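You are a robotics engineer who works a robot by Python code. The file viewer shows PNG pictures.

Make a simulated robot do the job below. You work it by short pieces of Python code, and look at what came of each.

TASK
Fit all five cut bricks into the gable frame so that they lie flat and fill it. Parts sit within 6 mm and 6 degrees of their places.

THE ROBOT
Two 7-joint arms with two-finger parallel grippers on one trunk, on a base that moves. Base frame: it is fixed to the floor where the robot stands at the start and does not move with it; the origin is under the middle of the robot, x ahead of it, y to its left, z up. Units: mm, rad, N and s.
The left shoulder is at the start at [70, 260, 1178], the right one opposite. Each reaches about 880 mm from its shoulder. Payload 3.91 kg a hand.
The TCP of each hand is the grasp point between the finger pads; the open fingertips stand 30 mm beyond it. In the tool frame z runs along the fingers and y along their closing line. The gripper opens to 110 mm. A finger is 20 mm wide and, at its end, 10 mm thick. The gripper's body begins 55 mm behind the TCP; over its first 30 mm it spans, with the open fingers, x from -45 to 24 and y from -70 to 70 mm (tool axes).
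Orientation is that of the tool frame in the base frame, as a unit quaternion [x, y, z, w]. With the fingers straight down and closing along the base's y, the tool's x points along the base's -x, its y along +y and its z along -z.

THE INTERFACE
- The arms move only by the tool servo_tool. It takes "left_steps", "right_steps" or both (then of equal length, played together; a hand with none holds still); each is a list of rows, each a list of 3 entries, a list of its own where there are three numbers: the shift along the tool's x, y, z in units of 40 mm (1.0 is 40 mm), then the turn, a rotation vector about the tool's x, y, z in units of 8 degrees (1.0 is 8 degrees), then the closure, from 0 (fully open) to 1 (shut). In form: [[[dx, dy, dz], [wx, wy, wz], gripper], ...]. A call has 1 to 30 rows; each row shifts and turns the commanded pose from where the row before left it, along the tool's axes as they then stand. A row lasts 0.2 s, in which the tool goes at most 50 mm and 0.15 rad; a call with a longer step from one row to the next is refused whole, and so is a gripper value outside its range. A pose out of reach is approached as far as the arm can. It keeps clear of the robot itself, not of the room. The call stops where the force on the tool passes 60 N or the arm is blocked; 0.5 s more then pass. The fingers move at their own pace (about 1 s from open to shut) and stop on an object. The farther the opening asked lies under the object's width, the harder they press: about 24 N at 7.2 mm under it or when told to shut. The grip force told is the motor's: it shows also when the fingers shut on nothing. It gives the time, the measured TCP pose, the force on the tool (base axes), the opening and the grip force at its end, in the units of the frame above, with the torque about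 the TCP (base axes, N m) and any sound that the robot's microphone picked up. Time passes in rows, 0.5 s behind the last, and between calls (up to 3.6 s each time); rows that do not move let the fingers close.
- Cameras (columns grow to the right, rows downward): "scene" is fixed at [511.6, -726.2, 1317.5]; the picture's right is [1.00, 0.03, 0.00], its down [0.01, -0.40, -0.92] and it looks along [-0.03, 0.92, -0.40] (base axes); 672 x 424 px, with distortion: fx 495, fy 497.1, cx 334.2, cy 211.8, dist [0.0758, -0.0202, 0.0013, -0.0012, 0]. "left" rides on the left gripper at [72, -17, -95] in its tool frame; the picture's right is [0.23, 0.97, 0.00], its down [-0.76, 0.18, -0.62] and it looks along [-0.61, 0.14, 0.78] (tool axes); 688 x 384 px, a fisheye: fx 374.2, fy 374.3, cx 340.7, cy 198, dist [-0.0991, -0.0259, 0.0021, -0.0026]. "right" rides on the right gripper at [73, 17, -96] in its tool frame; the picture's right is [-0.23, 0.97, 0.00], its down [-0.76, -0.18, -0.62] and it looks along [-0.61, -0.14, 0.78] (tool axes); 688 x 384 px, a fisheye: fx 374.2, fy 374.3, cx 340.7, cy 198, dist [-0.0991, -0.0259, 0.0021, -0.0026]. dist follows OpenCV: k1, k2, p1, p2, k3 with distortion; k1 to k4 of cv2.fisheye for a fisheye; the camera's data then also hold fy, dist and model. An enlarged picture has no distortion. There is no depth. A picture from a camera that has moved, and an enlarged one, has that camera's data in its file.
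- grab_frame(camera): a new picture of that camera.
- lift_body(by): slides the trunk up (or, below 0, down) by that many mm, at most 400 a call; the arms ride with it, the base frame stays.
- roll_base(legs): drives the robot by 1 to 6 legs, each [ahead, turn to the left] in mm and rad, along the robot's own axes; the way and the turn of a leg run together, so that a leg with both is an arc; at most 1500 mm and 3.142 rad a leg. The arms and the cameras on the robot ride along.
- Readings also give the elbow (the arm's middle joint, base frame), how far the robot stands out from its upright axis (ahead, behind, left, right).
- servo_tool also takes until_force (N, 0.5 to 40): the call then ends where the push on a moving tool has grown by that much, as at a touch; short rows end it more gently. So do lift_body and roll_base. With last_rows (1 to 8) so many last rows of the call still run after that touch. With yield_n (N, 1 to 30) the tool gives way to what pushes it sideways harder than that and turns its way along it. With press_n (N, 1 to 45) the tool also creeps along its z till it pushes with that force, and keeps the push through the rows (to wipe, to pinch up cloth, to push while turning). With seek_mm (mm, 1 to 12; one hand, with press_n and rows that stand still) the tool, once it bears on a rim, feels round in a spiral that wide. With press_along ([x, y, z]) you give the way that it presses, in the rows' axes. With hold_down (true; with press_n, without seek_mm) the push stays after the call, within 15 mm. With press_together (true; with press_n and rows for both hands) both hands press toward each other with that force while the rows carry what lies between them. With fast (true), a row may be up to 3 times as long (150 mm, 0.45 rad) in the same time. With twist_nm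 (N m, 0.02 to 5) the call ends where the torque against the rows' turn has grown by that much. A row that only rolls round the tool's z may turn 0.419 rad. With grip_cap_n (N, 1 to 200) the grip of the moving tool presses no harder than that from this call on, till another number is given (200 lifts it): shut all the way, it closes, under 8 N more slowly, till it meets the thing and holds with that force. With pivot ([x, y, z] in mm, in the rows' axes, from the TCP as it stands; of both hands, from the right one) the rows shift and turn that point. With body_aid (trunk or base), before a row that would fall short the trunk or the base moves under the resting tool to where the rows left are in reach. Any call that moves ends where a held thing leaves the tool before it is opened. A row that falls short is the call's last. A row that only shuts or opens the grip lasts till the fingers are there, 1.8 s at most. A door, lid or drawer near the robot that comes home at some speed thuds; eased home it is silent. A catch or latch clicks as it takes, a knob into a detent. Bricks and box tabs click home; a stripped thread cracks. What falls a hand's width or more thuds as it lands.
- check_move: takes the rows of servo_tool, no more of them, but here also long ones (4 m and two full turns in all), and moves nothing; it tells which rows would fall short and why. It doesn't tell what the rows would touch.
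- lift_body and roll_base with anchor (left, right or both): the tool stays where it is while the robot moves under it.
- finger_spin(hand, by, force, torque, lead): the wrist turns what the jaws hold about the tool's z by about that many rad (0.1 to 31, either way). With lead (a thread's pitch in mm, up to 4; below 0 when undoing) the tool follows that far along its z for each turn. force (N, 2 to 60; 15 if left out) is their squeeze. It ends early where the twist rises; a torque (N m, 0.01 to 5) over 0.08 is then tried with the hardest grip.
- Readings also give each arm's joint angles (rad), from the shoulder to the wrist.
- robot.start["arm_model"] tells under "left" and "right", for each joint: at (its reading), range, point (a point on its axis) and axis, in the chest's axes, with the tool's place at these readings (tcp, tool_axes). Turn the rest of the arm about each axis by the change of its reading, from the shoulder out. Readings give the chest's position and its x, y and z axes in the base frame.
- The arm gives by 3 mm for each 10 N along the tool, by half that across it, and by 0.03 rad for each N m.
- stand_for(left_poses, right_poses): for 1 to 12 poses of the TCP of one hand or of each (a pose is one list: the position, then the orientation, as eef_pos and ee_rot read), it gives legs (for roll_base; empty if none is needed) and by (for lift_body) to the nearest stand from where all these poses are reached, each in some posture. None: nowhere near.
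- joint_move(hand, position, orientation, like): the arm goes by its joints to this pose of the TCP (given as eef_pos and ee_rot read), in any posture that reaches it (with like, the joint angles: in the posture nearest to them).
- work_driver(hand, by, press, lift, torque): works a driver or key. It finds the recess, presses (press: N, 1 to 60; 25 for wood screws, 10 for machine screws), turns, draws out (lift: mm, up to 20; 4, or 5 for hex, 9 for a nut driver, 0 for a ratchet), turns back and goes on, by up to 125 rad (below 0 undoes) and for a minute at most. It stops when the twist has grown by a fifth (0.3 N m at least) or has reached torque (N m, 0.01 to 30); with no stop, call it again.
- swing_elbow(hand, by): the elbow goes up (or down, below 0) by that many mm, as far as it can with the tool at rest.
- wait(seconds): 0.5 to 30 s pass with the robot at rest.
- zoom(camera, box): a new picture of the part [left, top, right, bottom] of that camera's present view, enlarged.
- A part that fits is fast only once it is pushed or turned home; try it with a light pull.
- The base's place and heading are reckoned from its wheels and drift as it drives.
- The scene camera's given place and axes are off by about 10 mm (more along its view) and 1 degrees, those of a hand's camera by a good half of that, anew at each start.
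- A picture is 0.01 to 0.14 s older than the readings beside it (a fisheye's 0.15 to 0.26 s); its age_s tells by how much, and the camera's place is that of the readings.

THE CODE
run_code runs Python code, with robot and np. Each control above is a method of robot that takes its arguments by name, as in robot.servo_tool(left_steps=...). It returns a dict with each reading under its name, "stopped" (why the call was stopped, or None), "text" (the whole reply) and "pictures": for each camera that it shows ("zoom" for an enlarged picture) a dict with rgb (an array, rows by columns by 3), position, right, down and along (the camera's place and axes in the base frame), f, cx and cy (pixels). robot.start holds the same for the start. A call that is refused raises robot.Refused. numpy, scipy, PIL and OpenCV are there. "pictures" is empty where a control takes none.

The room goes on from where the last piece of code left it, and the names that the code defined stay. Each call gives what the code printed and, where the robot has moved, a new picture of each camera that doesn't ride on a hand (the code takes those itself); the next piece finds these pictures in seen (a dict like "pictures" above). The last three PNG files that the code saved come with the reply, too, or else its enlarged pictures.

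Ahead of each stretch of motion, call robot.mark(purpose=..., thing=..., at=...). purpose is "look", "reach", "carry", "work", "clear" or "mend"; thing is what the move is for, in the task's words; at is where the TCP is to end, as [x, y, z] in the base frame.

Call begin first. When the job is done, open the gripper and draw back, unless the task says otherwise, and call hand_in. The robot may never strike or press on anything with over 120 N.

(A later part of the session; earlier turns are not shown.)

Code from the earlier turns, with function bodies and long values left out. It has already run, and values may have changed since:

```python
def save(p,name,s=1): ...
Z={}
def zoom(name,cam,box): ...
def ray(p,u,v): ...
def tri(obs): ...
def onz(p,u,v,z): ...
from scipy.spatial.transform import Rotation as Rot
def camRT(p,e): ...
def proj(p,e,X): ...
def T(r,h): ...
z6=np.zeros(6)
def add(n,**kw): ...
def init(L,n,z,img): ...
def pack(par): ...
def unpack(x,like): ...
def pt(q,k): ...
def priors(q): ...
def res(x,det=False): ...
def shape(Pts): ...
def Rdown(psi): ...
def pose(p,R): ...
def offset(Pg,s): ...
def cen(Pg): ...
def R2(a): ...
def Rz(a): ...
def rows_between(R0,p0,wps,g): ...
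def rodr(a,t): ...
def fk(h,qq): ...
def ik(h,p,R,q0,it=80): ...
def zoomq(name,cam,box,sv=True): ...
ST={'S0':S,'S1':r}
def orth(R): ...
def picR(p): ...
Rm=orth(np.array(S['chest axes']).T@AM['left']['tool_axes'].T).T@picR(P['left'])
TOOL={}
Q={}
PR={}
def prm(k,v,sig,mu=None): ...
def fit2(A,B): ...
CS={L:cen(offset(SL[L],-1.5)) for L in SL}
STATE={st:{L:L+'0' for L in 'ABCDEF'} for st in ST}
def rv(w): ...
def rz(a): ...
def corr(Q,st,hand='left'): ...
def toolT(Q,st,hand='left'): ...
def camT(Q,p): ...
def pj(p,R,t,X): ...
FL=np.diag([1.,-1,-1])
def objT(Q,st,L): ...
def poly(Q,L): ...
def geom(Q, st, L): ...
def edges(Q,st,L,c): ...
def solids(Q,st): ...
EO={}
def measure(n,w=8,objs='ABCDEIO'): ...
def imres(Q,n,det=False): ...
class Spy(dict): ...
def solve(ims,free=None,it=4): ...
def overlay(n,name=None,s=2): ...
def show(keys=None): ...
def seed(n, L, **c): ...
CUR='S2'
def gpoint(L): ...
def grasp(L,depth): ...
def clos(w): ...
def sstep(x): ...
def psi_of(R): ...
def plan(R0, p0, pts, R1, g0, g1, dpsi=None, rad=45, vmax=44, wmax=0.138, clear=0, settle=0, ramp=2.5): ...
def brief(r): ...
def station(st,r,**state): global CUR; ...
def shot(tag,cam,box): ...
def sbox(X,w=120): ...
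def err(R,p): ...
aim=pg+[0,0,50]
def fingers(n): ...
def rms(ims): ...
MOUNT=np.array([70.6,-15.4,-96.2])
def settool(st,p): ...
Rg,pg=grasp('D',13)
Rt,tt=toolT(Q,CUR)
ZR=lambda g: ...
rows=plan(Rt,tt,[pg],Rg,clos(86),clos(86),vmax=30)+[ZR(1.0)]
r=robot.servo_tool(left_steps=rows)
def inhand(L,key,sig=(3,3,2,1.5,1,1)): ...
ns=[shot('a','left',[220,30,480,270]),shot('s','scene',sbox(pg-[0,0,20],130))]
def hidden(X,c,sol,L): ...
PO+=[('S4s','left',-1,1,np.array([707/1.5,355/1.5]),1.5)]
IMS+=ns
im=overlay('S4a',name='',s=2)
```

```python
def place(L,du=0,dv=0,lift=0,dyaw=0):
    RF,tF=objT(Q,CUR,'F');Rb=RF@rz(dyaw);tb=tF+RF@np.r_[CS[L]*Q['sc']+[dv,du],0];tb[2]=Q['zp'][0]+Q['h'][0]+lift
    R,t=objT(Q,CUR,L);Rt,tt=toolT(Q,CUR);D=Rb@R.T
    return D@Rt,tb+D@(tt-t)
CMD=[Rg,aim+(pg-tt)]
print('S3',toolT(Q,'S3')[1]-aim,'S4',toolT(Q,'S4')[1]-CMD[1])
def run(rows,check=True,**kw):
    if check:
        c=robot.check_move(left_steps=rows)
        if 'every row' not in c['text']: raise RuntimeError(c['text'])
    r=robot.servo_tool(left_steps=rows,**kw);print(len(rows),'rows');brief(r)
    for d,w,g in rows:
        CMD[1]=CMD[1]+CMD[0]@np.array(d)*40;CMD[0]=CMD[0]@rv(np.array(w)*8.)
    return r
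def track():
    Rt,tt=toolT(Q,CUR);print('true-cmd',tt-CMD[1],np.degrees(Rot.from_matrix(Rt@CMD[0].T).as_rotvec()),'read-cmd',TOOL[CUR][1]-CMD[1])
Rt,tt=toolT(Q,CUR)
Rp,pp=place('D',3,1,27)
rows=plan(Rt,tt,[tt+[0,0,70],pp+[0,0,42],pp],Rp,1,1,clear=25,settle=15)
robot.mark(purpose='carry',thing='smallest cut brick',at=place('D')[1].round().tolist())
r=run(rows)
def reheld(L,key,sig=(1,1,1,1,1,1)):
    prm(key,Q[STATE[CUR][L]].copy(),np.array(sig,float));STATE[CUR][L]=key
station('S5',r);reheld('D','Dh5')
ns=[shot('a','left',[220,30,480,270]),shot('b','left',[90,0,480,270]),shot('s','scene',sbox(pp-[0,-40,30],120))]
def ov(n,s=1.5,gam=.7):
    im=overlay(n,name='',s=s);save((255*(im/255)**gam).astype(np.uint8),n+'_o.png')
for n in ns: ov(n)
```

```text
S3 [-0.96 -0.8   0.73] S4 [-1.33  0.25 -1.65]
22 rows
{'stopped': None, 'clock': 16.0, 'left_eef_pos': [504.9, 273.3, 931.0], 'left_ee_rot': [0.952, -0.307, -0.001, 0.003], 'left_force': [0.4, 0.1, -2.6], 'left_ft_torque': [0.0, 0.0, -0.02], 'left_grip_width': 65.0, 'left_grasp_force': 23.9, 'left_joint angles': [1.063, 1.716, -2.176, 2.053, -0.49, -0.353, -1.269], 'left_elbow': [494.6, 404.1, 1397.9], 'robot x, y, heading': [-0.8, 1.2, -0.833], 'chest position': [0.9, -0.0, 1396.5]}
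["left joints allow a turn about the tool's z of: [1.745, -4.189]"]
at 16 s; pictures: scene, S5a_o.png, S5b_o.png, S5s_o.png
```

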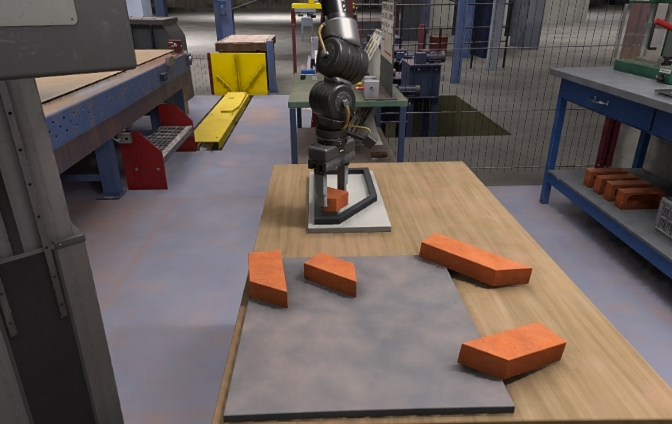

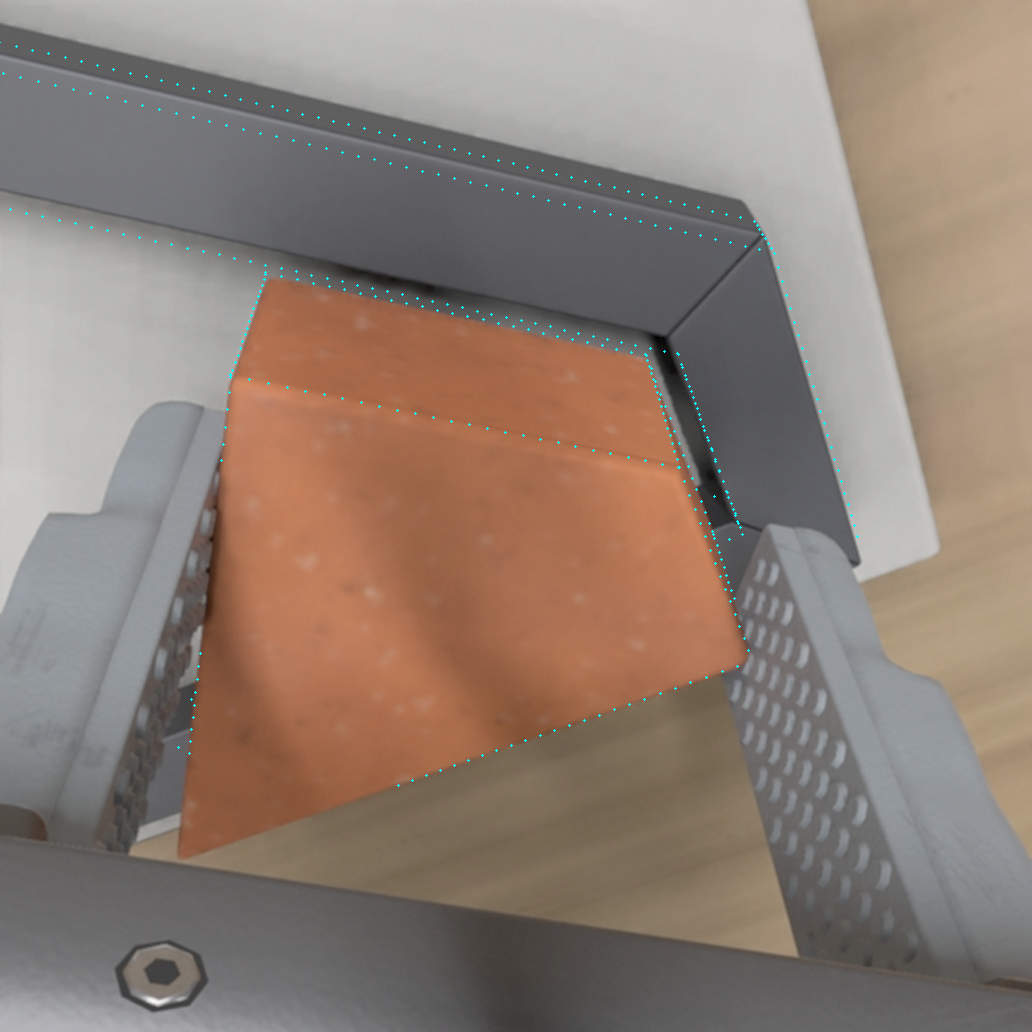

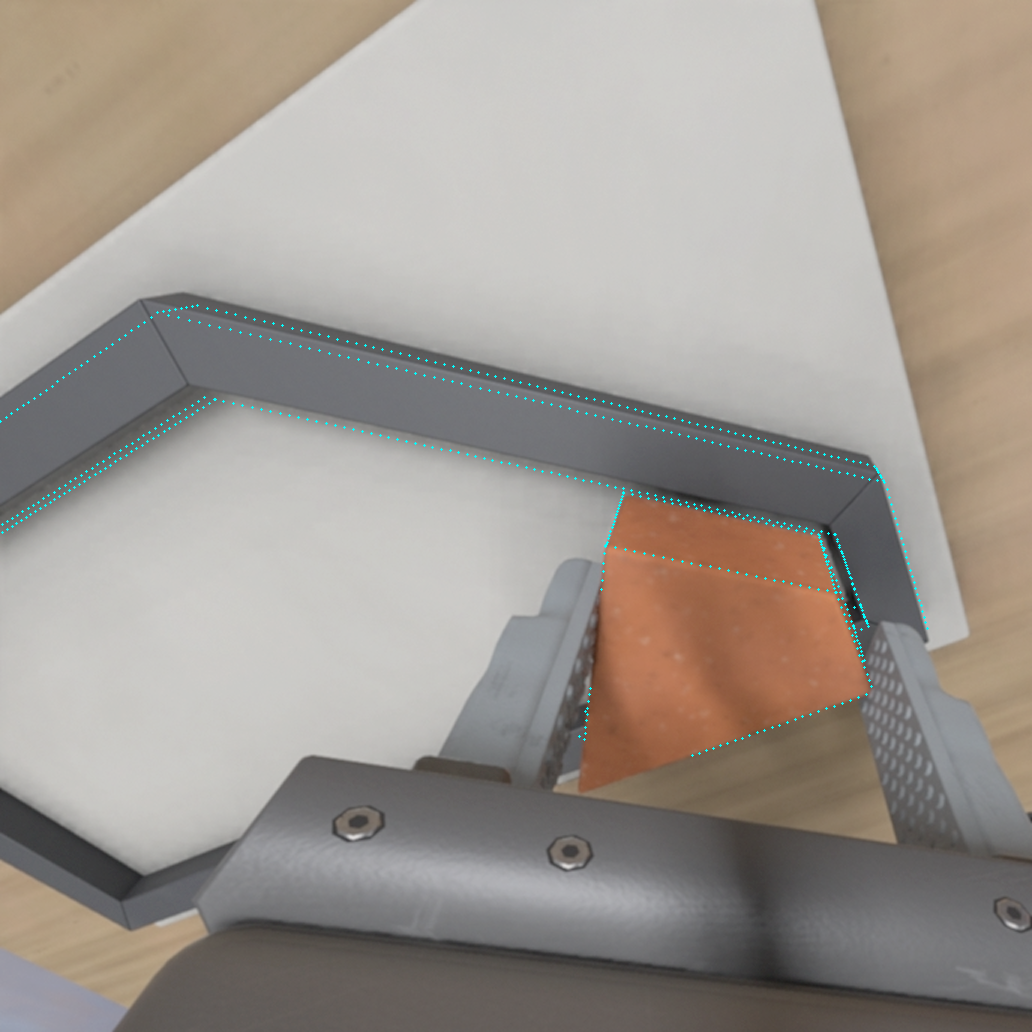

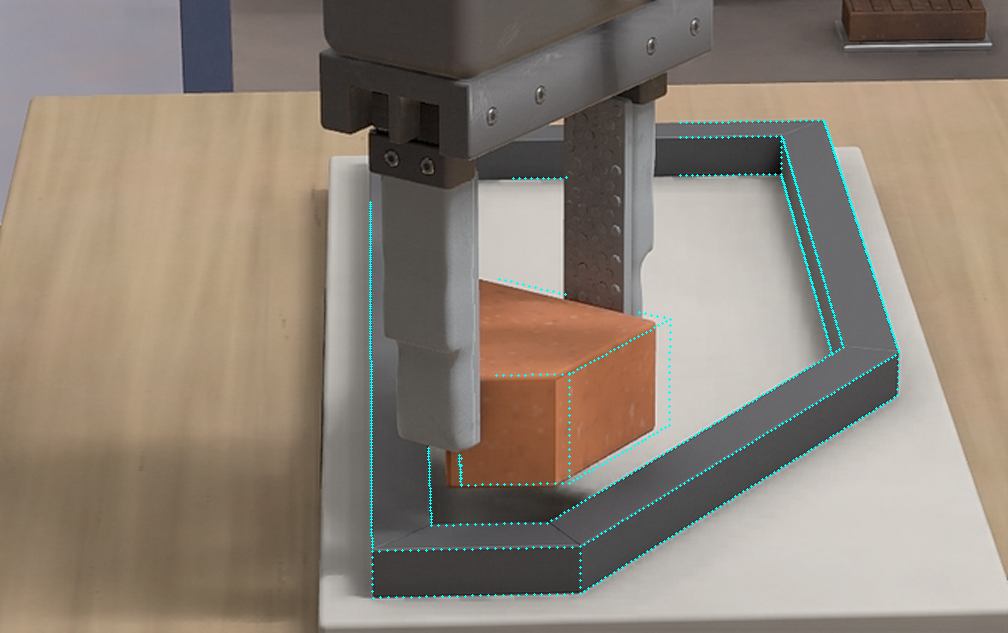

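```python
for st in ST: PR['n_'+st]=(z6.copy(),np.array([1.5,1.5,1.2,.2,.2,.2]))
for n in ns: EO[n]=[]
seed('S5b','I',v2=(189/1.5,386/1.5),v1=(829/1.5,525/1.5));seed('S5b','O',v2=(140/1.5,299/1.5),v4=(131/1.5,930/1.5))
seed('S5a','I',v1=(668/1.5,338/1.5))
measure('S5a',5,'D');seed('S5a','I',v1=(668/1.5,338/1.5))
print(solve(ns,['Dh5','n_S5'],it=8))
for w in(7,4):
    for n in ns: measure(n,w)
    print(solve(ns,['Dh5','n_S5']))
show(['Dh5','n_S5']);rms(ns)
def inframe(L,st=None):
    st=st or CUR;RF,tF=objT(Q,st,'F');R,t=objT(Q,st,L);d=RF.T@(t-tF);d[:2]-=CS[L]*Q['sc']
    w=np.degrees(Rot.from_matrix(RF.T@R).as_rotvec())
    print(L,'du %.2f dv %.2f lift %.2f yaw %.2f tilt'%(d[1],d[0],t[2]-Q['zp'][0]-Q['h'][0],w[2]),w[:2])
inframe('D')
IMS+=ns;print(solve(IMS));show([k for k in Q if k[0]!='o' or k=='odo']);rms(IMS);inframe('D');track()
ov('S5a');ov('S5s')
```

```text
(36, 0.31494185208806447, 0.027777777777777776)
(96, 0.6527021790141434, 0.0625)
(88, 0.6394426741078829, 0.022727272727272728)
Dh5 [-5.618, 7.948, 36.791, -15.221, 0.457, 0.329] +- [0.1, 0.05, 0.11, 0.15, 0.16, 0.16]
n_S5 [-3.018, -0.426, -0.242, -0.206, 0.144, -0.029] +- [0.14, 0.14, 0.14, 0.12, 0.12, 0.04]
{'S5a': (22, 1.31), 'S5b': (26, 0.59), 'S5s': (40, 0.52)}
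D du 2.23 dv 3.22 lift 21.81 yaw -0.23 tilt [-0.13  0.31]
(636, 0.455143163022743, 0.012578616352201259)
e_scene [-18.382, 9.699, -14.51, 0.152, 2.252, 1.268] +- [1.49, 0.7, 1.43, 0.02, 0.1, 0.05]
e_left [-4.043, 0.949, -13.912, 0.091, 0.244, 0.5] +- [0.28, 0.44, 0.52, 0.1, 0.09, 0.08]
e_right [2.038, 3.686, 2.174, 0.444, 0.54, -0.741] +- [0.22, 0.41, 0.6, 0.07, 0.06, 0.07]
odo [-1.045, 0.036, -1.38] +- [0.85, 1.28, 0.13]
n_S0 [0.056, -0.69, -0.259, -0.001, -0.085, -0.033] +- [0.77, 0.83, 0.37, 0.09, 0.1, 0.1]
n_S1 [-0.415, -0.155, 0.473, -0.126, -0.148, -0.067] +- [0.86, 0.89, 0.62, 0.13, 0.14, 0.11]
n_S2 [0.0, 0.873, -0.912, 0.047, -0.119, -0.121] +- [0.83, 0.85, 0.4, 0.1, 0.1, 0.1]
zt [852.457] +- [30.0]
zb [861.408] +- [0.71]
zp [863.187] +- [0.71]
zf [876.575] +- [0.7]
h [30.676] +- [0.09]
s [1.262] +- [0.07]
sf [0.328] +- [0.15]
wf [15.446] +- [0.05]
rb [0.314] +- [0.1]
sc [1.0] +- [0.0]
fw [9.624, 0.639, 30.036] +- [0.08, 0.12, 0.54]
A0 [390.522, -6.14, 8.955] +- [0.78, 0.83, 0.12]
B0 [501.85, 0.135, -179.166] +- [0.77, 0.81, 0.13]
C0 [750.777, 48.018, 51.659, 888.65, 0.098, 5.114] +- [0.92, 0.98, 0.13, 0.7, 0.1, 0.08]
D0 [424.012, -202.048, 151.309] +- [0.79, 0.81, 0.12]
E0 [748.929, -200.169, 64.46, 888.359, -0.301, 6.859] +- [0.92, 0.96, 0.12, 0.71, 0.13, 0.09]
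F0 [480.971, 242.581, 1.252] +- [0.99, 1.0, 0.11]
n_S3 [-0.055, -0.383, -0.788, 0.132, 0.006, -0.091] +- [0.78, 0.8, 0.38, 0.1, 0.09, 0.1]
n_S4 [2.104, -0.019, -0.524, 0.088, 0.1, 0.199] +- [0.78, 1.02, 0.75, 0.17, 0.18, 0.15]
Dh4 [-5.228, 7.828, 36.989, -14.655, 0.14, 0.045] +- [0.19, 0.15, 0.14, 0.56, 0.21, 0.19]
n_S5 [-1.619, -0.273, -0.178, -0.122, 0.063, -0.096] +- [1.02, 1.0, 0.44, 0.14, 0.14, 0.1]
Dh5 [-5.612, 7.959, 36.778, -15.14, 0.362, 0.373] +- [0.19, 0.15, 0.14, 0.56, 0.19, 0.18]
{'zf': (28, 0.31), 'zAB': (28, 0.61), 'zC': (18, 0.58), 'zD': (18, 0.7), 'zE': (18, 0.83), 'rD': (18, 0.47), 'rA': (28, 0.45), 'rF': (32, 0.25), 'rfa': (4, 0.78), 'rfb': (26, 0.53), 'lF1': (8, 0.31), 'lF3': (18, 0.29), 'lC': (52, 0.32), 'lCE': (10, 0.25), 'lfa': (10, 0.27), 'lfb': (4, 0.48), 'sRf': (4, 0.88), 'sLf': (2, 2.59), 'l1F': (18, 0.22), 'l2E': (14, 0.42), 'l2C': (28, 0.54), 'l2D': (12, 0.54), 's2f': (26, 0.62), 'S3a': (14, 0.45), 'S3b': (38, 0.75), 'S3fc': (6, 0.5), 'S3fd': (4, 0.36), 'S3f': (28, 0.58), 'S4a': (16, 1.13), 'S4s': (18, 0.47), 'S5a': (22, 1.3), 'S5b': (26, 0.56), 'S5s': (40, 0.46)}
D du 2.11 dv 3.21 lift 21.96 yaw -0.22 tilt [-0.09  0.32]
true-cmd [ 3.81 -0.76 -4.84] [-0.3   0.13 -0.15] read-cmd [ 5.43 -0.48 -4.66]
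at 16 s; pictures: S5a_o.png, S5s_o.png
```

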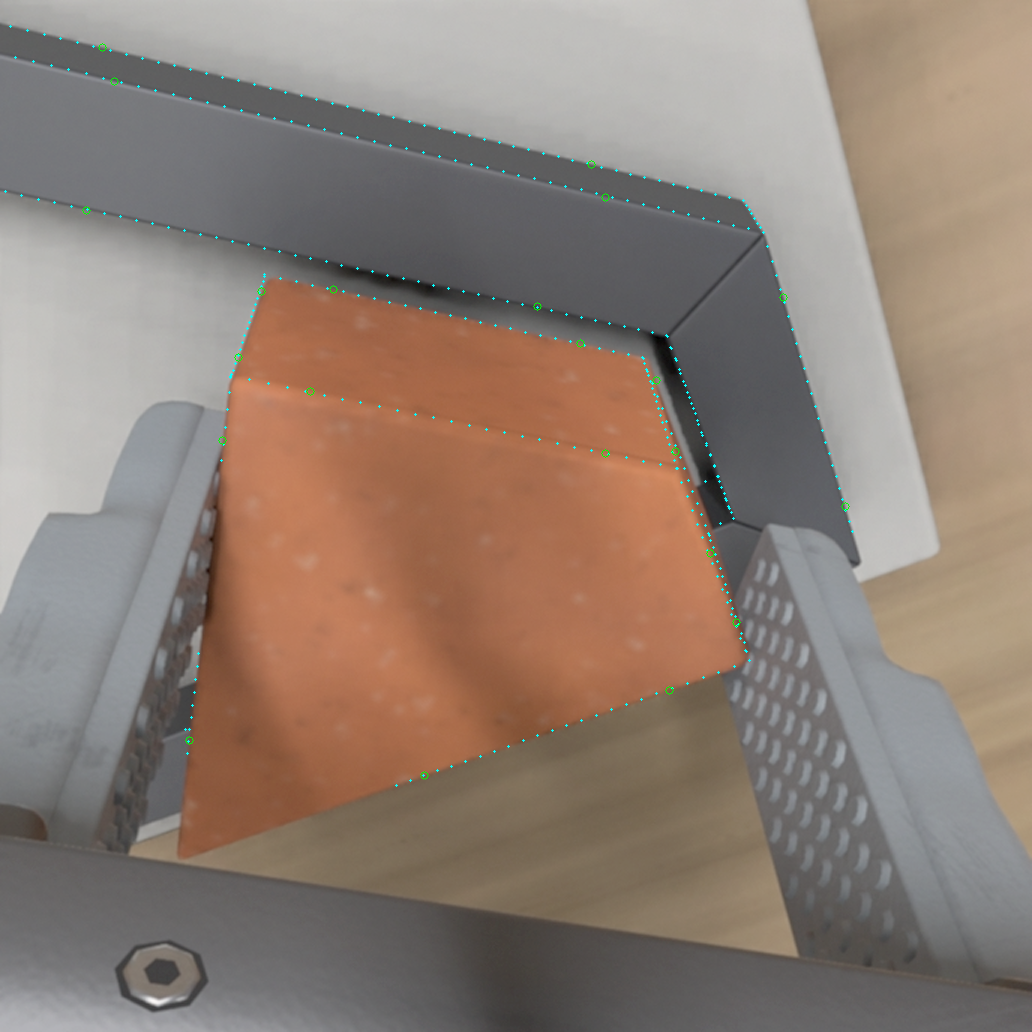

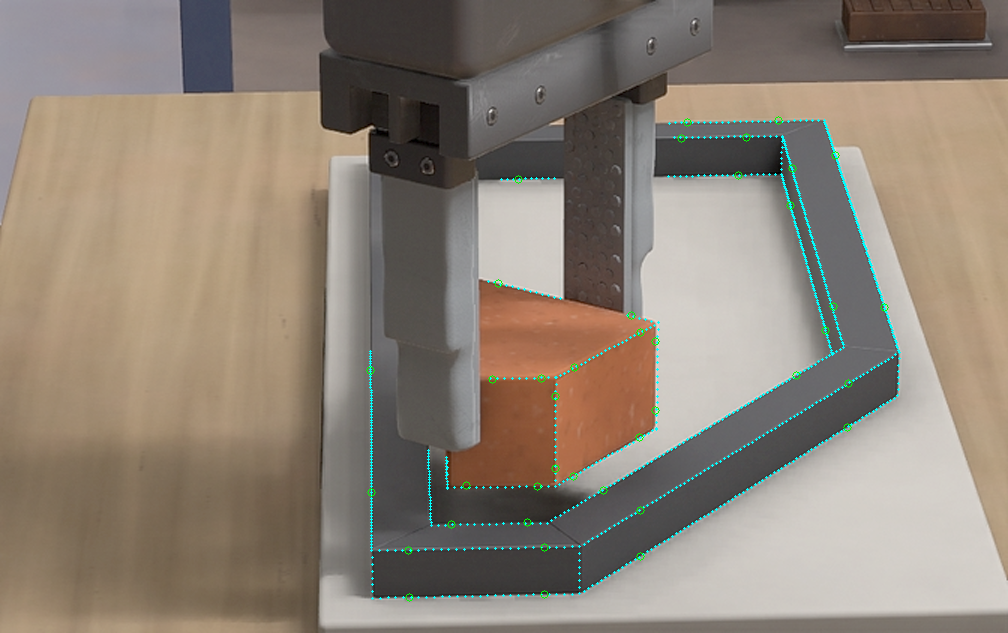

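```python
r=robot.wait(seconds=0.5);brief(r)
station('S6',r)
def look(specs,free,ws=(10,6,4)):
    ns=[shot(t,c,b) for t,c,b in specs]
    for w in ws:
        for n in ns: measure(n,w)
        o=solve(ns,free+['n_'+CUR])
    print(o);show(free+['n_'+CUR]);rms(ns);track();return ns
Q['n_S6']=Q['n_S5'].copy()
ns=look([('a','left',[220,30,480,270]),('b','left',[90,0,480,270]),('s','scene',sbox(pp-[0,-40,30],120))],[])
inframe('D')
```

```text
{'stopped': None, 'clock': 16.5, 'left_eef_pos': [504.5, 273.8, 931.0], 'left_ee_rot': [0.952, -0.307, -0.001, 0.003], 'left_force': [0.0, -0.1, -2.2], 'left_mean force': [-0.32, 0.0, -1.98], 'left_ft_torque': [-0.04, 0.03, -0.03], 'left_grip_width': 65.0, 'left_grasp_force': 23.7, 'left_joint angles': [1.061, 1.717, -2.18, 2.056, -0.485, -0.358, -1.272], 'left_elbow': [493.4, 405.0, 1398.6], 'robot x, y, heading': [-0.9, 1.2, -0.833], 'chest position': [0.4, 0.8, 1398.1]}
(90, 0.7018008943297502, 0.022222222222222223)
n_S6 [-2.408, -0.024, 0.017, 0.141, -0.002, -0.059] +- [0.1, 0.1, 0.08, 0.08, 0.09, 0.04]
{'S6a': (22, 1.27), 'S6b': (28, 0.89), 'S6s': (40, 0.49)}
true-cmd [ 2.7  -0.03 -4.74] [-0.01 -0.03 -0.13] read-cmd [ 5.11 -0.   -4.76]
D du 2.94 dv 2.16 lift 22.11 yaw -0.20 tilt [0.2  0.15]
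at 17 s; pictures: scene, 122_zoom.png, 123_zoom.png, 124_zoom.png
```

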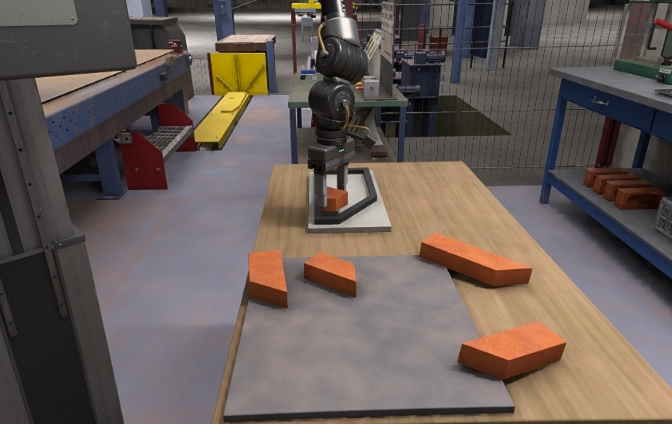

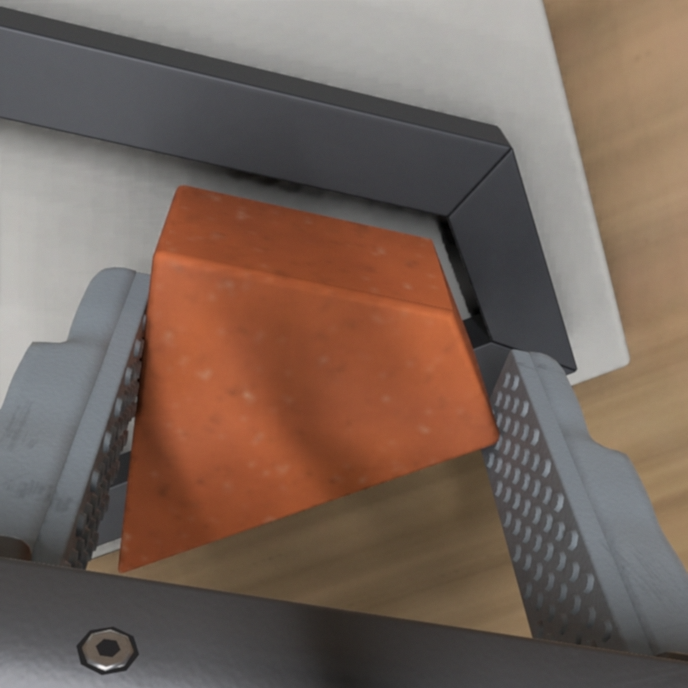

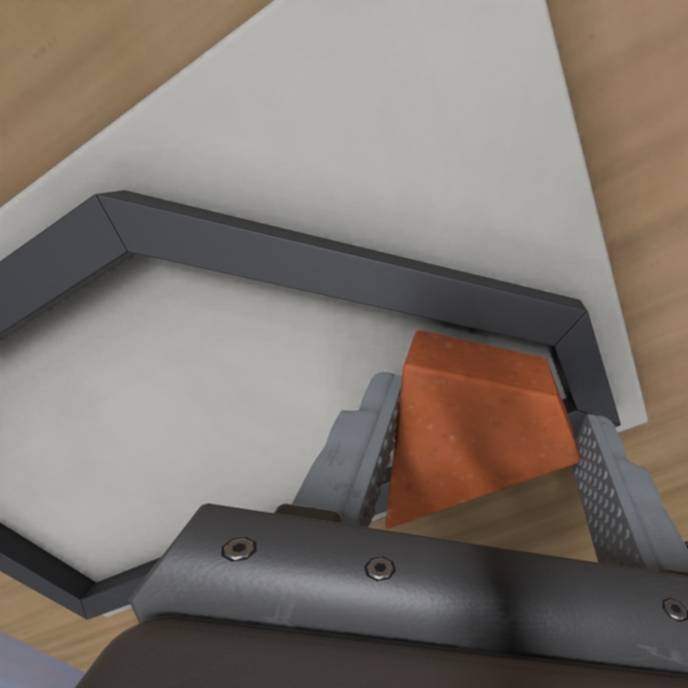

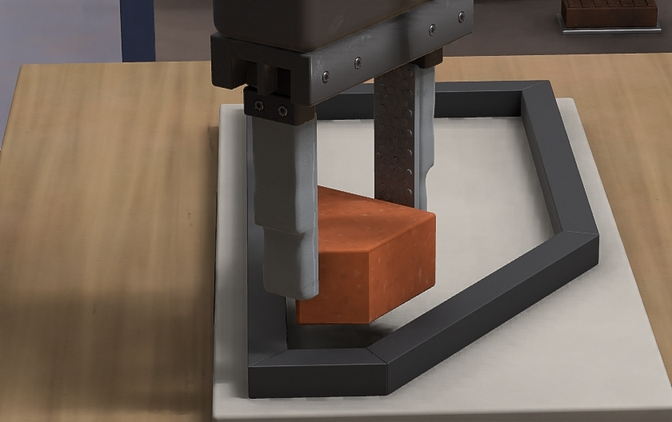

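```python
Rt,tt=toolT(Q,CUR);CMD[:]=[Rt,tt]
Rp,p1=place('D',2.5,.85,16);p2=place('D',2,.65,10)[1];p3=place('D',-.3,-.1,4)[1];p4=place('D',-.3,-.1,-1.5)[1]
rows=plan(Rt,tt,[p1,p2,p3,p4],Rp,1,1,vmax=4.5,rad=3,settle=14)
r=run(rows,until_force=5)
station('S7',r);reheld('D','Dh7',(.3,.3,.3,.3,.3,.3));Q['n_S7']=Q['n_S6'].copy()
ns=look([('a','left',[220,30,480,270]),('b','left',[90,0,480,270]),('s','scene',sbox(pp-[0,-40,30],120))],['Dh7'])
inframe('D');ov('S7a');ov('S7s')
```

```text
8 rows
{'stopped': None, 'clock': 18.5, 'left_eef_pos': [503.6, 269.3, 910.4], 'left_ee_rot': [0.952, -0.307, 0.0, 0.003], 'left_force': [0.0, 0.1, -2.7], 'left_ft_torque': [-0.01, 0.01, -0.02], 'left_grip_width': 65.0, 'left_grasp_force': 24.4, 'left_joint angles': [1.028, 1.646, -2.229, 2.009, -0.393, -0.365, -1.264], 'left_elbow': [509.9, 386.8, 1380.7], 'robot x, y, heading': [-0.9, 1.2, -0.833], 'chest position': [0.7, 1.2, 1397.5]}
["left joints allow a turn about the tool's z of: [1.745, -4.189]"]
(82, 0.6841668030004575, 0.06097560975609756)
Dh7 [-5.524, 7.952, 36.797, -15.174, 0.195, 0.499] +- [0.09, 0.05, 0.1, 0.13, 0.16, 0.16]
n_S7 [-3.401, -0.824, 0.842, 0.198, 0.009, 0.02] +- [0.1, 0.08, 0.13, 0.1, 0.08, 0.05]
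{'S7a': (24, 1.27), 'S7b': (26, 1.23), 'S7s': (32, 0.49)}
true-cmd [ 0.59 -0.77  2.54] [ 0.23  0.12 -0.16] read-cmd [3.99 0.06 1.7 ]
D du -1.08 dv 0.53 lift 1.05 yaw -0.14 tilt [0.17 0.32]
at 19 s; pictures: scene, S7a_o.png, S7s_o.png
```

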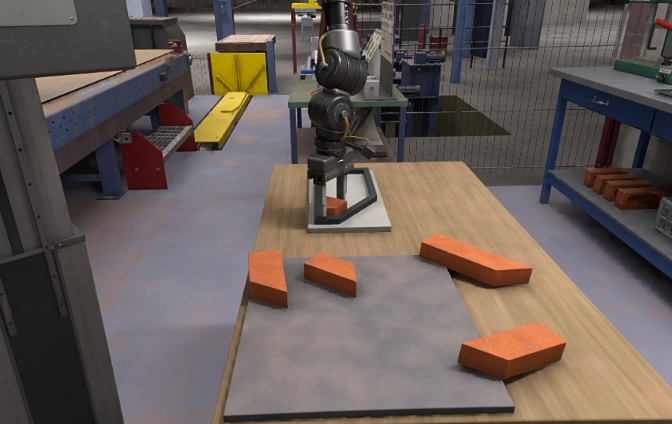

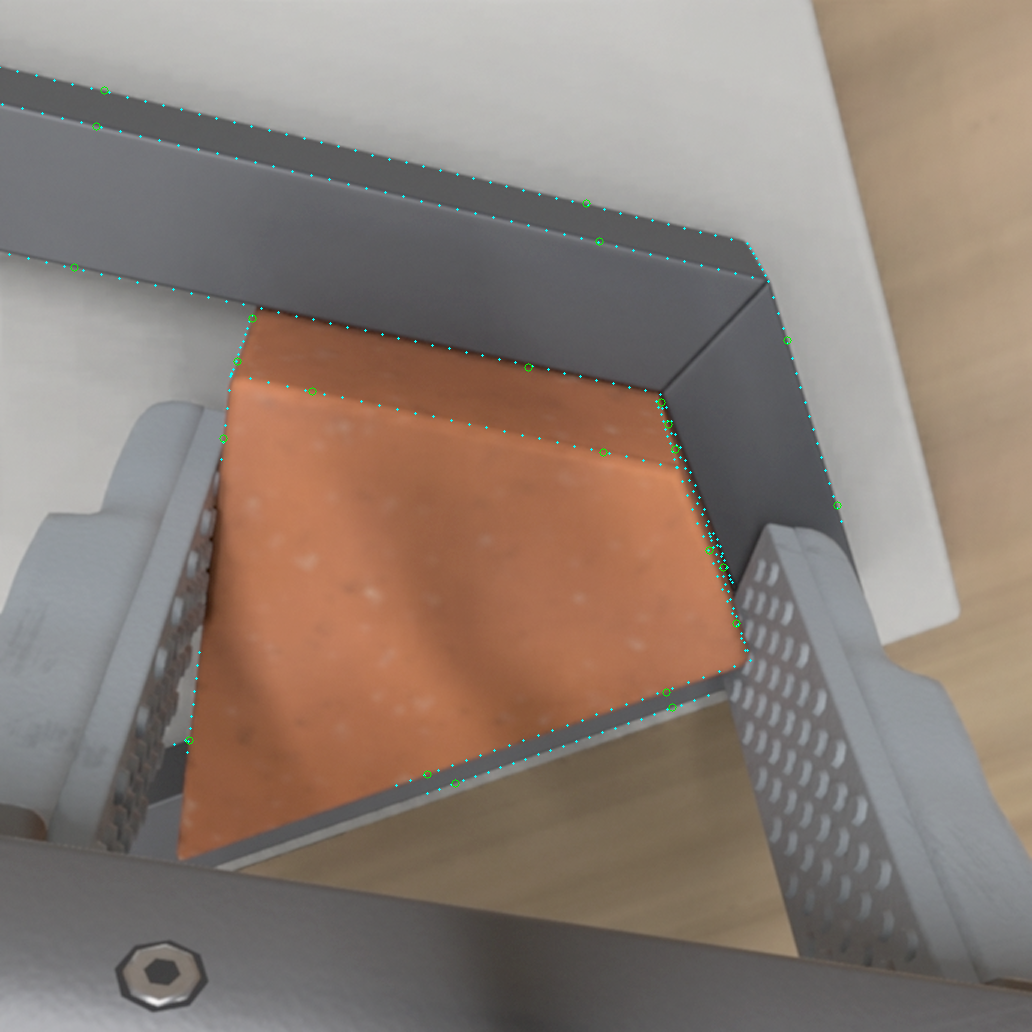

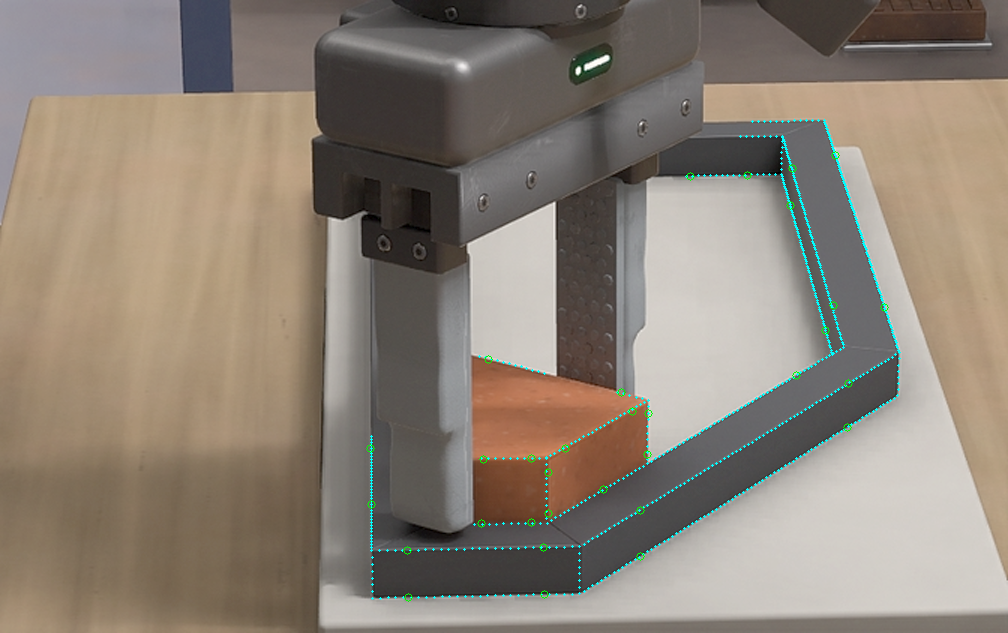

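```python
IMS+=['S6a','S6b','S6s','S7a','S7b','S7s']
r=run([[[0,0,1.5/40],[0,0,0],1.0]],check=False)
station('S8',r);reheld('D','Dh8',(.3,.3,.3,.3,.3,.3));Q['n_S8']=Q['n_S7'].copy()
SB=sbox(pp-[0,-40,30],120)
ns=look([('a','left',[220,30,480,270]),('b','left',[90,0,480,270]),('s','scene',SB)],['Dh8']);inframe('D')
Rt,tt=toolT(Q,CUR);CMD[:]=[Rt,tt]
robot.mark(purpose='clear',thing='smallest cut brick',at=(tt+[0,0,40]).round().tolist())
r=run([ZR(clos(74))]+plan(Rt,tt,[tt+[0,0,40]],Rt,clos(74),clos(74)))
def placed(L,key,st):
    R,t=objT(Q,st,L);prm(key,[t[0],t[1],psi_of(R)],3);STATE[CUR][L]=key
station('S9',r);placed('D','Dp','S8');Q['n_S9']=Q['n_S8'].copy()
ns=look([('a','left',[220,0,480,240]),('b','left',[90,0,480,270]),('s','scene',SB)],['Dp']);inframe('D')
ov('S9b');ov('S9s')
```

```text
1 rows
{'stopped': None, 'clock': 19.1, 'left_eef_pos': [503.4, 269.1, 910.1], 'left_ee_rot': [0.952, -0.307, 0.001, 0.001], 'left_force': [1.5, 0.1, 2.6], 'left_ft_torque': [0.09, 0.01, -0.03], 'left_grip_width': 65.0, 'left_grasp_force': 24.1, 'left_joint angles': [1.026, 1.642, -2.231, 2.009, -0.391, -0.37, -1.262], 'left_elbow': [511.4, 388.6, 1382.6], 'robot x, y, heading': [-0.9, 1.2, -0.833], 'chest position': [0.4, 0.7, 1397.7]}
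["left joints allow a turn about the tool's z of: [1.745, -4.189]"]
(78, 0.594224120636631, 0.038461538461538464)
Dh8 [-5.416, 7.91, 36.804, -14.962, 0.133, 0.336] +- [0.08, 0.04, 0.1, 0.12, 0.15, 0.16]
n_S8 [-3.042, -0.672, 0.251, 0.107, -0.037, -0.057] +- [0.1, 0.08, 0.12, 0.1, 0.08, 0.04]
{'S8a': (24, 1.13), 'S8b': (22, 0.72), 'S8s': (32, 0.39)}
true-cmd [ 0.74 -0.46  3.2 ] [ 0.46 -0.1  -0.24] read-cmd [3.79 0.21 2.95]
D du -0.83 dv 0.83 lift 0.46 yaw -0.22 tilt [ 0.25 -0.  ]
4 rows
{'stopped': None, 'clock': 21.0, 'left_eef_pos': [500.4, 270.9, 949.8], 'left_ee_rot': [0.952, -0.307, 0.001, 0.007], 'left_force': [-0.1, -0.4, 0.3], 'left_ft_torque': [0.0, 0.0, 0.03], 'left_grip_width': 73.9, 'left_grasp_force': 0.0, 'left_joint angles': [1.012, 1.759, -2.091, 2.11, -0.527, -0.367, -1.26], 'left_elbow': [486.9, 411.5, 1409.6], 'robot x, y, heading': [-0.9, 1.2, -0.833], 'chest position': [0.1, -1.6, 1399.5]}
["left joints allow a turn about the tool's z of: [1.745, -4.189]"]
(92, 0.6746366203835152, 0.08695652173913043)
Dp [503.141, 278.636, 1.071] +- [0.06, 0.09, 0.09]
n_S9 [-2.661, -0.873, -0.852, 0.095, -0.199, -0.117] +- [0.14, 0.13, 0.15, 0.09, 0.08, 0.04]
{'S9a': (24, 1.44), 'S9b': (26, 0.86), 'S9s': (42, 0.55)}
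true-cmd [-3.83  0.96 -0.03] [-0.5   0.02 -0.05] read-cmd [-1.17  1.83  0.82]
D du -0.43 dv 0.90 lift -0.00 yaw -0.18 tilt [0. 0.]
at 21 s; pictures: scene, S9b_o.png, S9s_o.png
```

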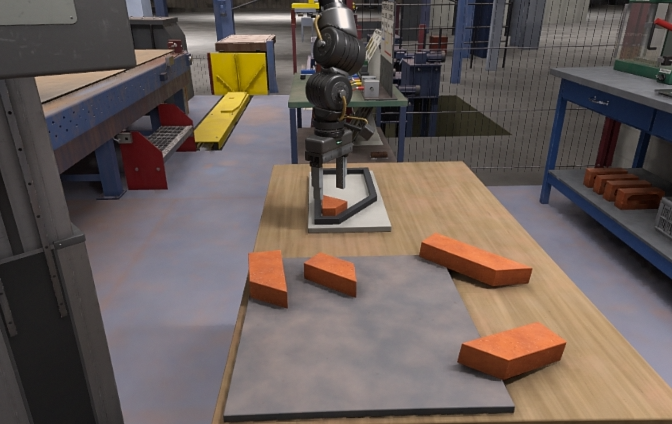

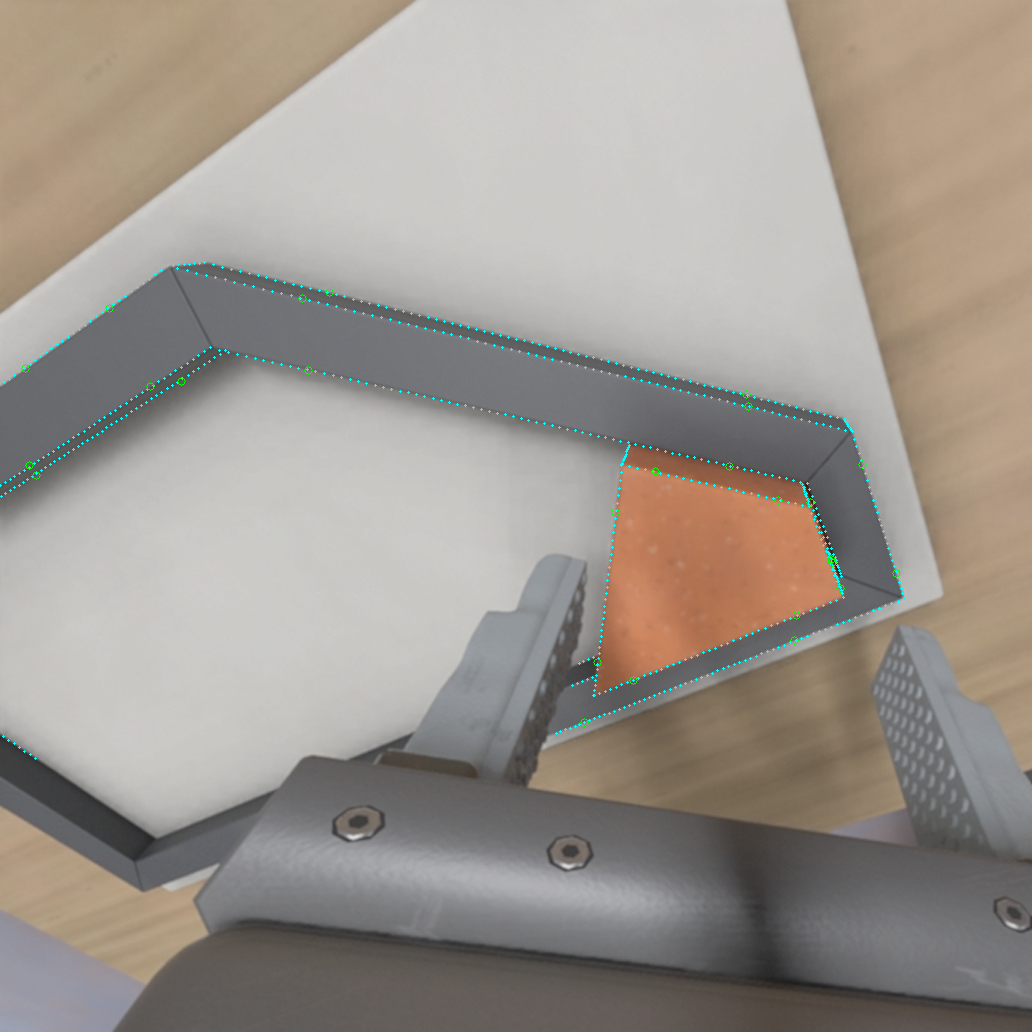

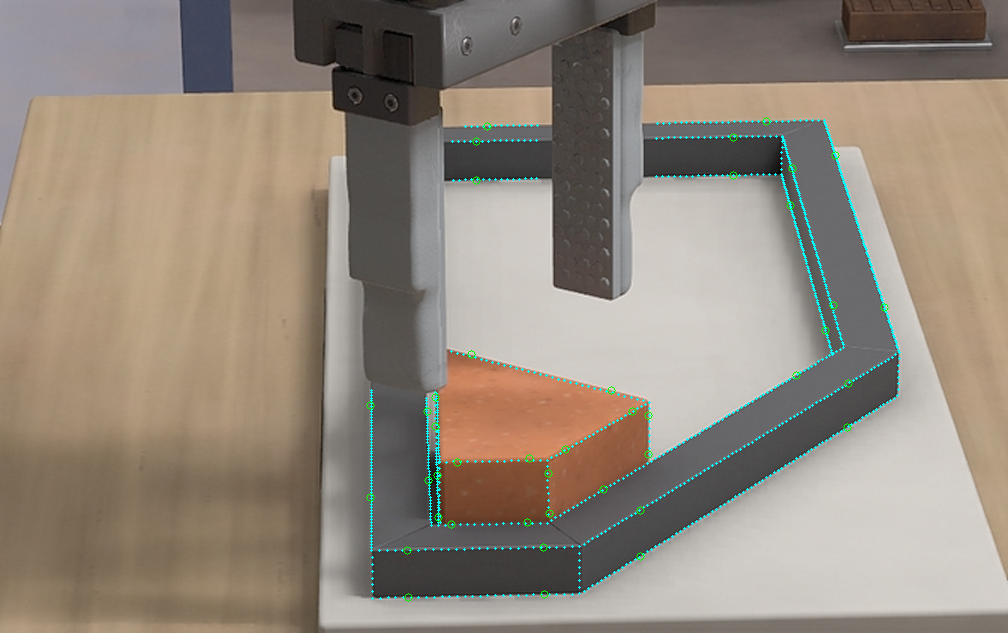

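```python
IMS+=['S9a','S9b','S9s'];print(solve(IMS,it=3));show(['e_left','e_scene','odo','zb','zp','zf','h','sc','F0','E0','n_S2','n_S3','n_S6','n_S7','n_S9'])
Rt,tt=toolT(Q,CUR)
# start from the commanded pose as best known: mean of the settled poses
Rc=toolT(Q,'S7')[0];tc=tt+[1.5,0,0];CMD[:]=[Rc,tc]
Rg,pg=grasp('E',12);up=-Rg[:,2];print(pg,psi_of(Rg),up)
rows=plan(Rc,tc,[tc+[10,-25,30],pg+up*80,pg+up*35],Rg,clos(74),clos(74),clear=10,settle=25)+[ZR(clos(74))]*2
robot.mark(purpose='reach',thing='long raking cut brick',at=pg.round().tolist())
r=run(rows)
def station(st,r,**state):
    global CUR
    ST[st]=r;STATE[st]={**STATE[CUR],**state}
    p=robot.grab_frame(camera='left')['pictures']['left'];p['cam']='left';p['st']=st;Z[st+'raw']=p;settool(st,p)
    prm('n_'+st,z6,[2,2,1.5,.2,.2,.2]);CUR=st
station('S10',r)
ns=look([('a','left',[200,0,500,260]),('b','left',[90,0,480,270]),('s','scene',sbox(pg+[0,0,-5],150))],[],ws=(16,8,4))
for n in ns: ov(n,1.2)
print(fingers('S10s'))
Rt,tt=toolT(Q,CUR);print(Rt.T@(pg-tt),np.degrees(Rot.from_matrix(Rg@Rt.T).as_rotvec()))
```

```text
(900, 0.5017775831260853, 0.024444444444444446)
e_left [-3.453, 0.944, -14.223, 0.062, 0.047, 0.495] +- [0.23, 0.29, 0.32, 0.07, 0.07, 0.07]
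e_scene [-18.273, 9.496, -14.71, 0.147, 2.346, 1.322] +- [1.31, 0.51, 1.35, 0.02, 0.07, 0.04]
odo [0.254, 0.865, -1.445] +- [0.64, 1.02, 0.1]
zb [861.338] +- [0.46]
zp [863.196] +- [0.46]
zf [876.573] +- [0.45]
h [30.775] +- [0.08]
sc [0.999] +- [0.0]
F0 [482.945, 243.041, 1.147] +- [0.5, 0.54, 0.08]
E0 [750.053, -200.615, 64.339, 888.425, -0.303, 6.86] +- [0.76, 0.75, 0.09, 0.48, 0.13, 0.09]
n_S2 [1.044, 0.772, -0.825, 0.152, -0.163, -0.128] +- [0.71, 0.74, 0.38, 0.08, 0.09, 0.07]
n_S3 [0.875, -0.162, -0.769, 0.189, -0.098, -0.09] +- [0.66, 0.67, 0.31, 0.09, 0.08, 0.06]
n_S6 [-0.383, 0.419, -0.085, 0.022, 0.057, -0.028] +- [0.5, 0.5, 0.34, 0.09, 0.09, 0.06]
n_S7 [-1.405, -0.457, 0.804, 0.186, 0.033, -0.011] +- [0.49, 0.49, 0.36, 0.1, 0.09, 0.07]
n_S9 [-0.697, -0.548, -0.999, 0.022, -0.126, -0.112] +- [0.5, 0.5, 0.34, 0.09, 0.09, 0.06]
[ 752.71 -201.5   906.24] 27.627330117481932 [0.12 0.01 0.99]
Traceback (most recent call last):
  File "code32", line 9, in <module>
    r=run(rows)
  File "code27", line 11, in run
    if 'every row' not in c['text']: raise RuntimeError(c['text'])
                                     ^^^^^^^^^^^^^^^^^^^^^^^^^^^^^
RuntimeError: left hand would fall short: row 15 (row 15: joint 3 at its end (1 is at the shoulder); short by 24.0 mm and 0.017 rad; another posture of the arm reaches the last pose; with body_aid the robot looks for a place from which the rows are in reach)
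at 21 s; pictures: scene
```

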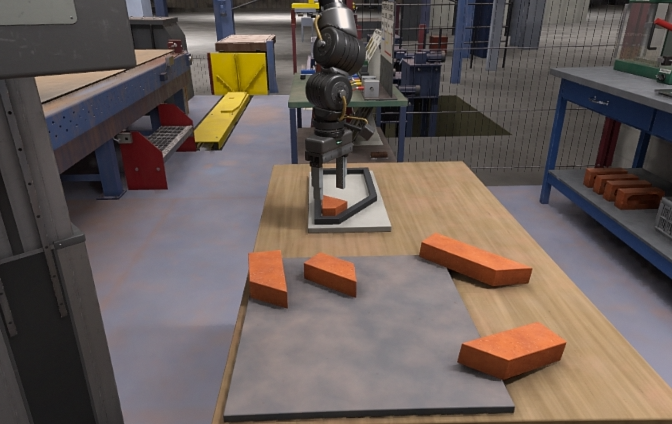

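```python
def chk(rows): return robot.check_move(left_steps=rows)['text'][:330]
for dz in(0,30,60):
    o=np.array([0,0,dz])
    rows=plan(Rc,tc,[tc+[10,-25,30]+o,pg+up*80+o,pg+o],Rg,clos(74),clos(74),clear=10,settle=60)+[ZR(clos(74))]*2
    print(dz,len(rows),chk(rows))
Rv=Rdown(27.6)
rows=plan(Rc,tc,[tc+[10,-25,30],pg+[0,0,80],pg],Rv,clos(74),clos(74),clear=10,settle=60)+[ZR(clos(74))]*2
print('vert',chk(rows))
r9=ST['S9'];Rch=orth(np.array(r9['chest axes']).T);pch=np.array([0,0,1398.])
for dz in(0,30,60,90):
    qq,m,j=ik('left',Rch.T@(pg-pch+[0,0,dz]),Rch.T@Rg,np.array([1.6,.4,-2.1,1.,-1.1,0,1.]));print(dz,qq,m,j)
```

```text
0 18 left hand would fall short: row 14, 15 (row 14: joint 3 at its end (1 is at the shoulder); short by 18.0 mm and 0.017 rad; the last pose is in reach with the trunk moved by -50.0 mm; with body_aid the robot looks for a place from which the rows are in reach)
30 19 left hand would fall short: row 15, 17 (row 15: joint 3 at its end (1 is at the shoulder); short by 10.0 mm and 0.0 rad; another posture of the arm reaches the last pose; with body_aid the robot looks for a place from which the rows are in reach)
60 19 left hand would fall short: row 17 (row 17: joint 3 at its end (1 is at the shoulder); short by 7.0 mm and 0.0 rad; another posture of the arm reaches the last pose; with body_aid the robot looks for a place from which the rows are in reach)
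vert every row is in reach
0 [ 1.08  0.26 -2.95 -0.04  0.04  1.24  1.03] -9 3
30 [ 1.27  0.26 -2.79  0.25 -0.44  1.08  0.59] -0.2214654977933752 3
60 [ 1.36  0.27 -2.66  0.34 -0.71  1.    0.36] -0.09185678562672317 3
90 [ 1.43  0.29 -2.56  0.4  -0.88  0.94  0.22] 0.0043891934241804265 3
at 21 s; pictures: scene
```

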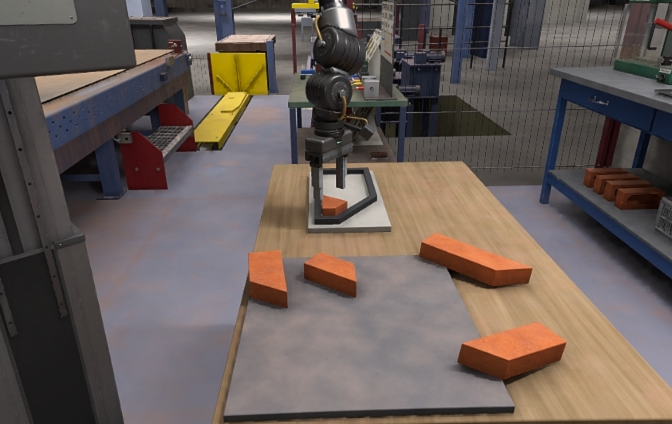

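```python
Rb,tb=objT(Q,CUR,'E');cpt=tb+Rb@np.r_[gpoint('E')[0],-12]
for pit in(4,6.2,9):
  for sg in(1,-1):
    R_=Rg@rv([0,sg*pit,0])
    if -R_[0,2]<up[0]: break
  p_=cpt-30*R_[:,2]
  for dz in(0,50,80):
    o=np.array([0,0,dz])
    rows=plan(Rc,tc,[tc+[10,-25,30]+o,p_-R_[:,2]*80+o,p_+o],R_,clos(74),clos(74),clear=10,settle=60)+[ZR(clos(74))]*2
    qq,m,j=ik('left',Rch.T@(p_-pch+o),Rch.T@R_,np.array([1.6,.4,-2.1,1.,-1.1,0,1.]))
    print(sg*pit,-R_[:,2],dz,qq,round(m,2),j,chk(rows)[:120])
```

```text
4 [ 0.06 -0.03  1.  ] 0 [ 1.2   0.23 -2.92  0.19 -0.25  1.06  0.8 ] -0.35 3 left hand would fall short: row 14, 15 (row 14: joint 3 at its end (1 is at the shoulder); short by 7.0 mm and 0.0 rad; 
4 [ 0.06 -0.03  1.  ] 50 [ 1.35  0.25 -2.61  0.35 -0.79  0.89  0.31] -0.04 3 every row is in reach
4 [ 0.06 -0.03  1.  ] 80 [ 1.42  0.28 -2.48  0.4  -0.96  0.8   0.17] 0.08 3 every row is in reach
6.2 [ 0.02 -0.04  1.  ] 0 [ 1.22  0.21 -2.86  0.23 -0.41  0.99  0.67] -0.29 3 left hand would fall short: row 15 (row 15: joint 3 at its end (1 is at the shoulder); short by 31.0 mm and 0.0 rad; ano
6.2 [ 0.02 -0.04  1.  ] 50 [ 1.35  0.25 -2.55  0.36 -0.86  0.81  0.26] 0.01 3 every row is in reach
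6.2 [ 0.02 -0.04  1.  ] 80 [ 1.42  0.28 -2.41  0.42 -1.02  0.7   0.13] 0.15 3 every row is in reach
9 [-0.02 -0.07  1.  ] 0 [ 1.23  0.2  -2.8   0.26 -0.55  0.91  0.56] -0.23 3 left hand would fall short: row 15 (row 15: joint 3 at its end (1 is at the shoulder); short by 11.0 mm and 0.0 rad; ano
9 [-0.02 -0.07  1.  ] 50 [ 1.36  0.25 -2.48  0.38 -0.94  0.7   0.2 ] 0.09 3 every row is in reach
9 [-0.02 -0.07  1.  ] 80 [ 1.42  0.29 -2.32  0.45 -1.08  0.57  0.09] 0.24 3 every row is in reach
at 21 s; pictures: scene
```

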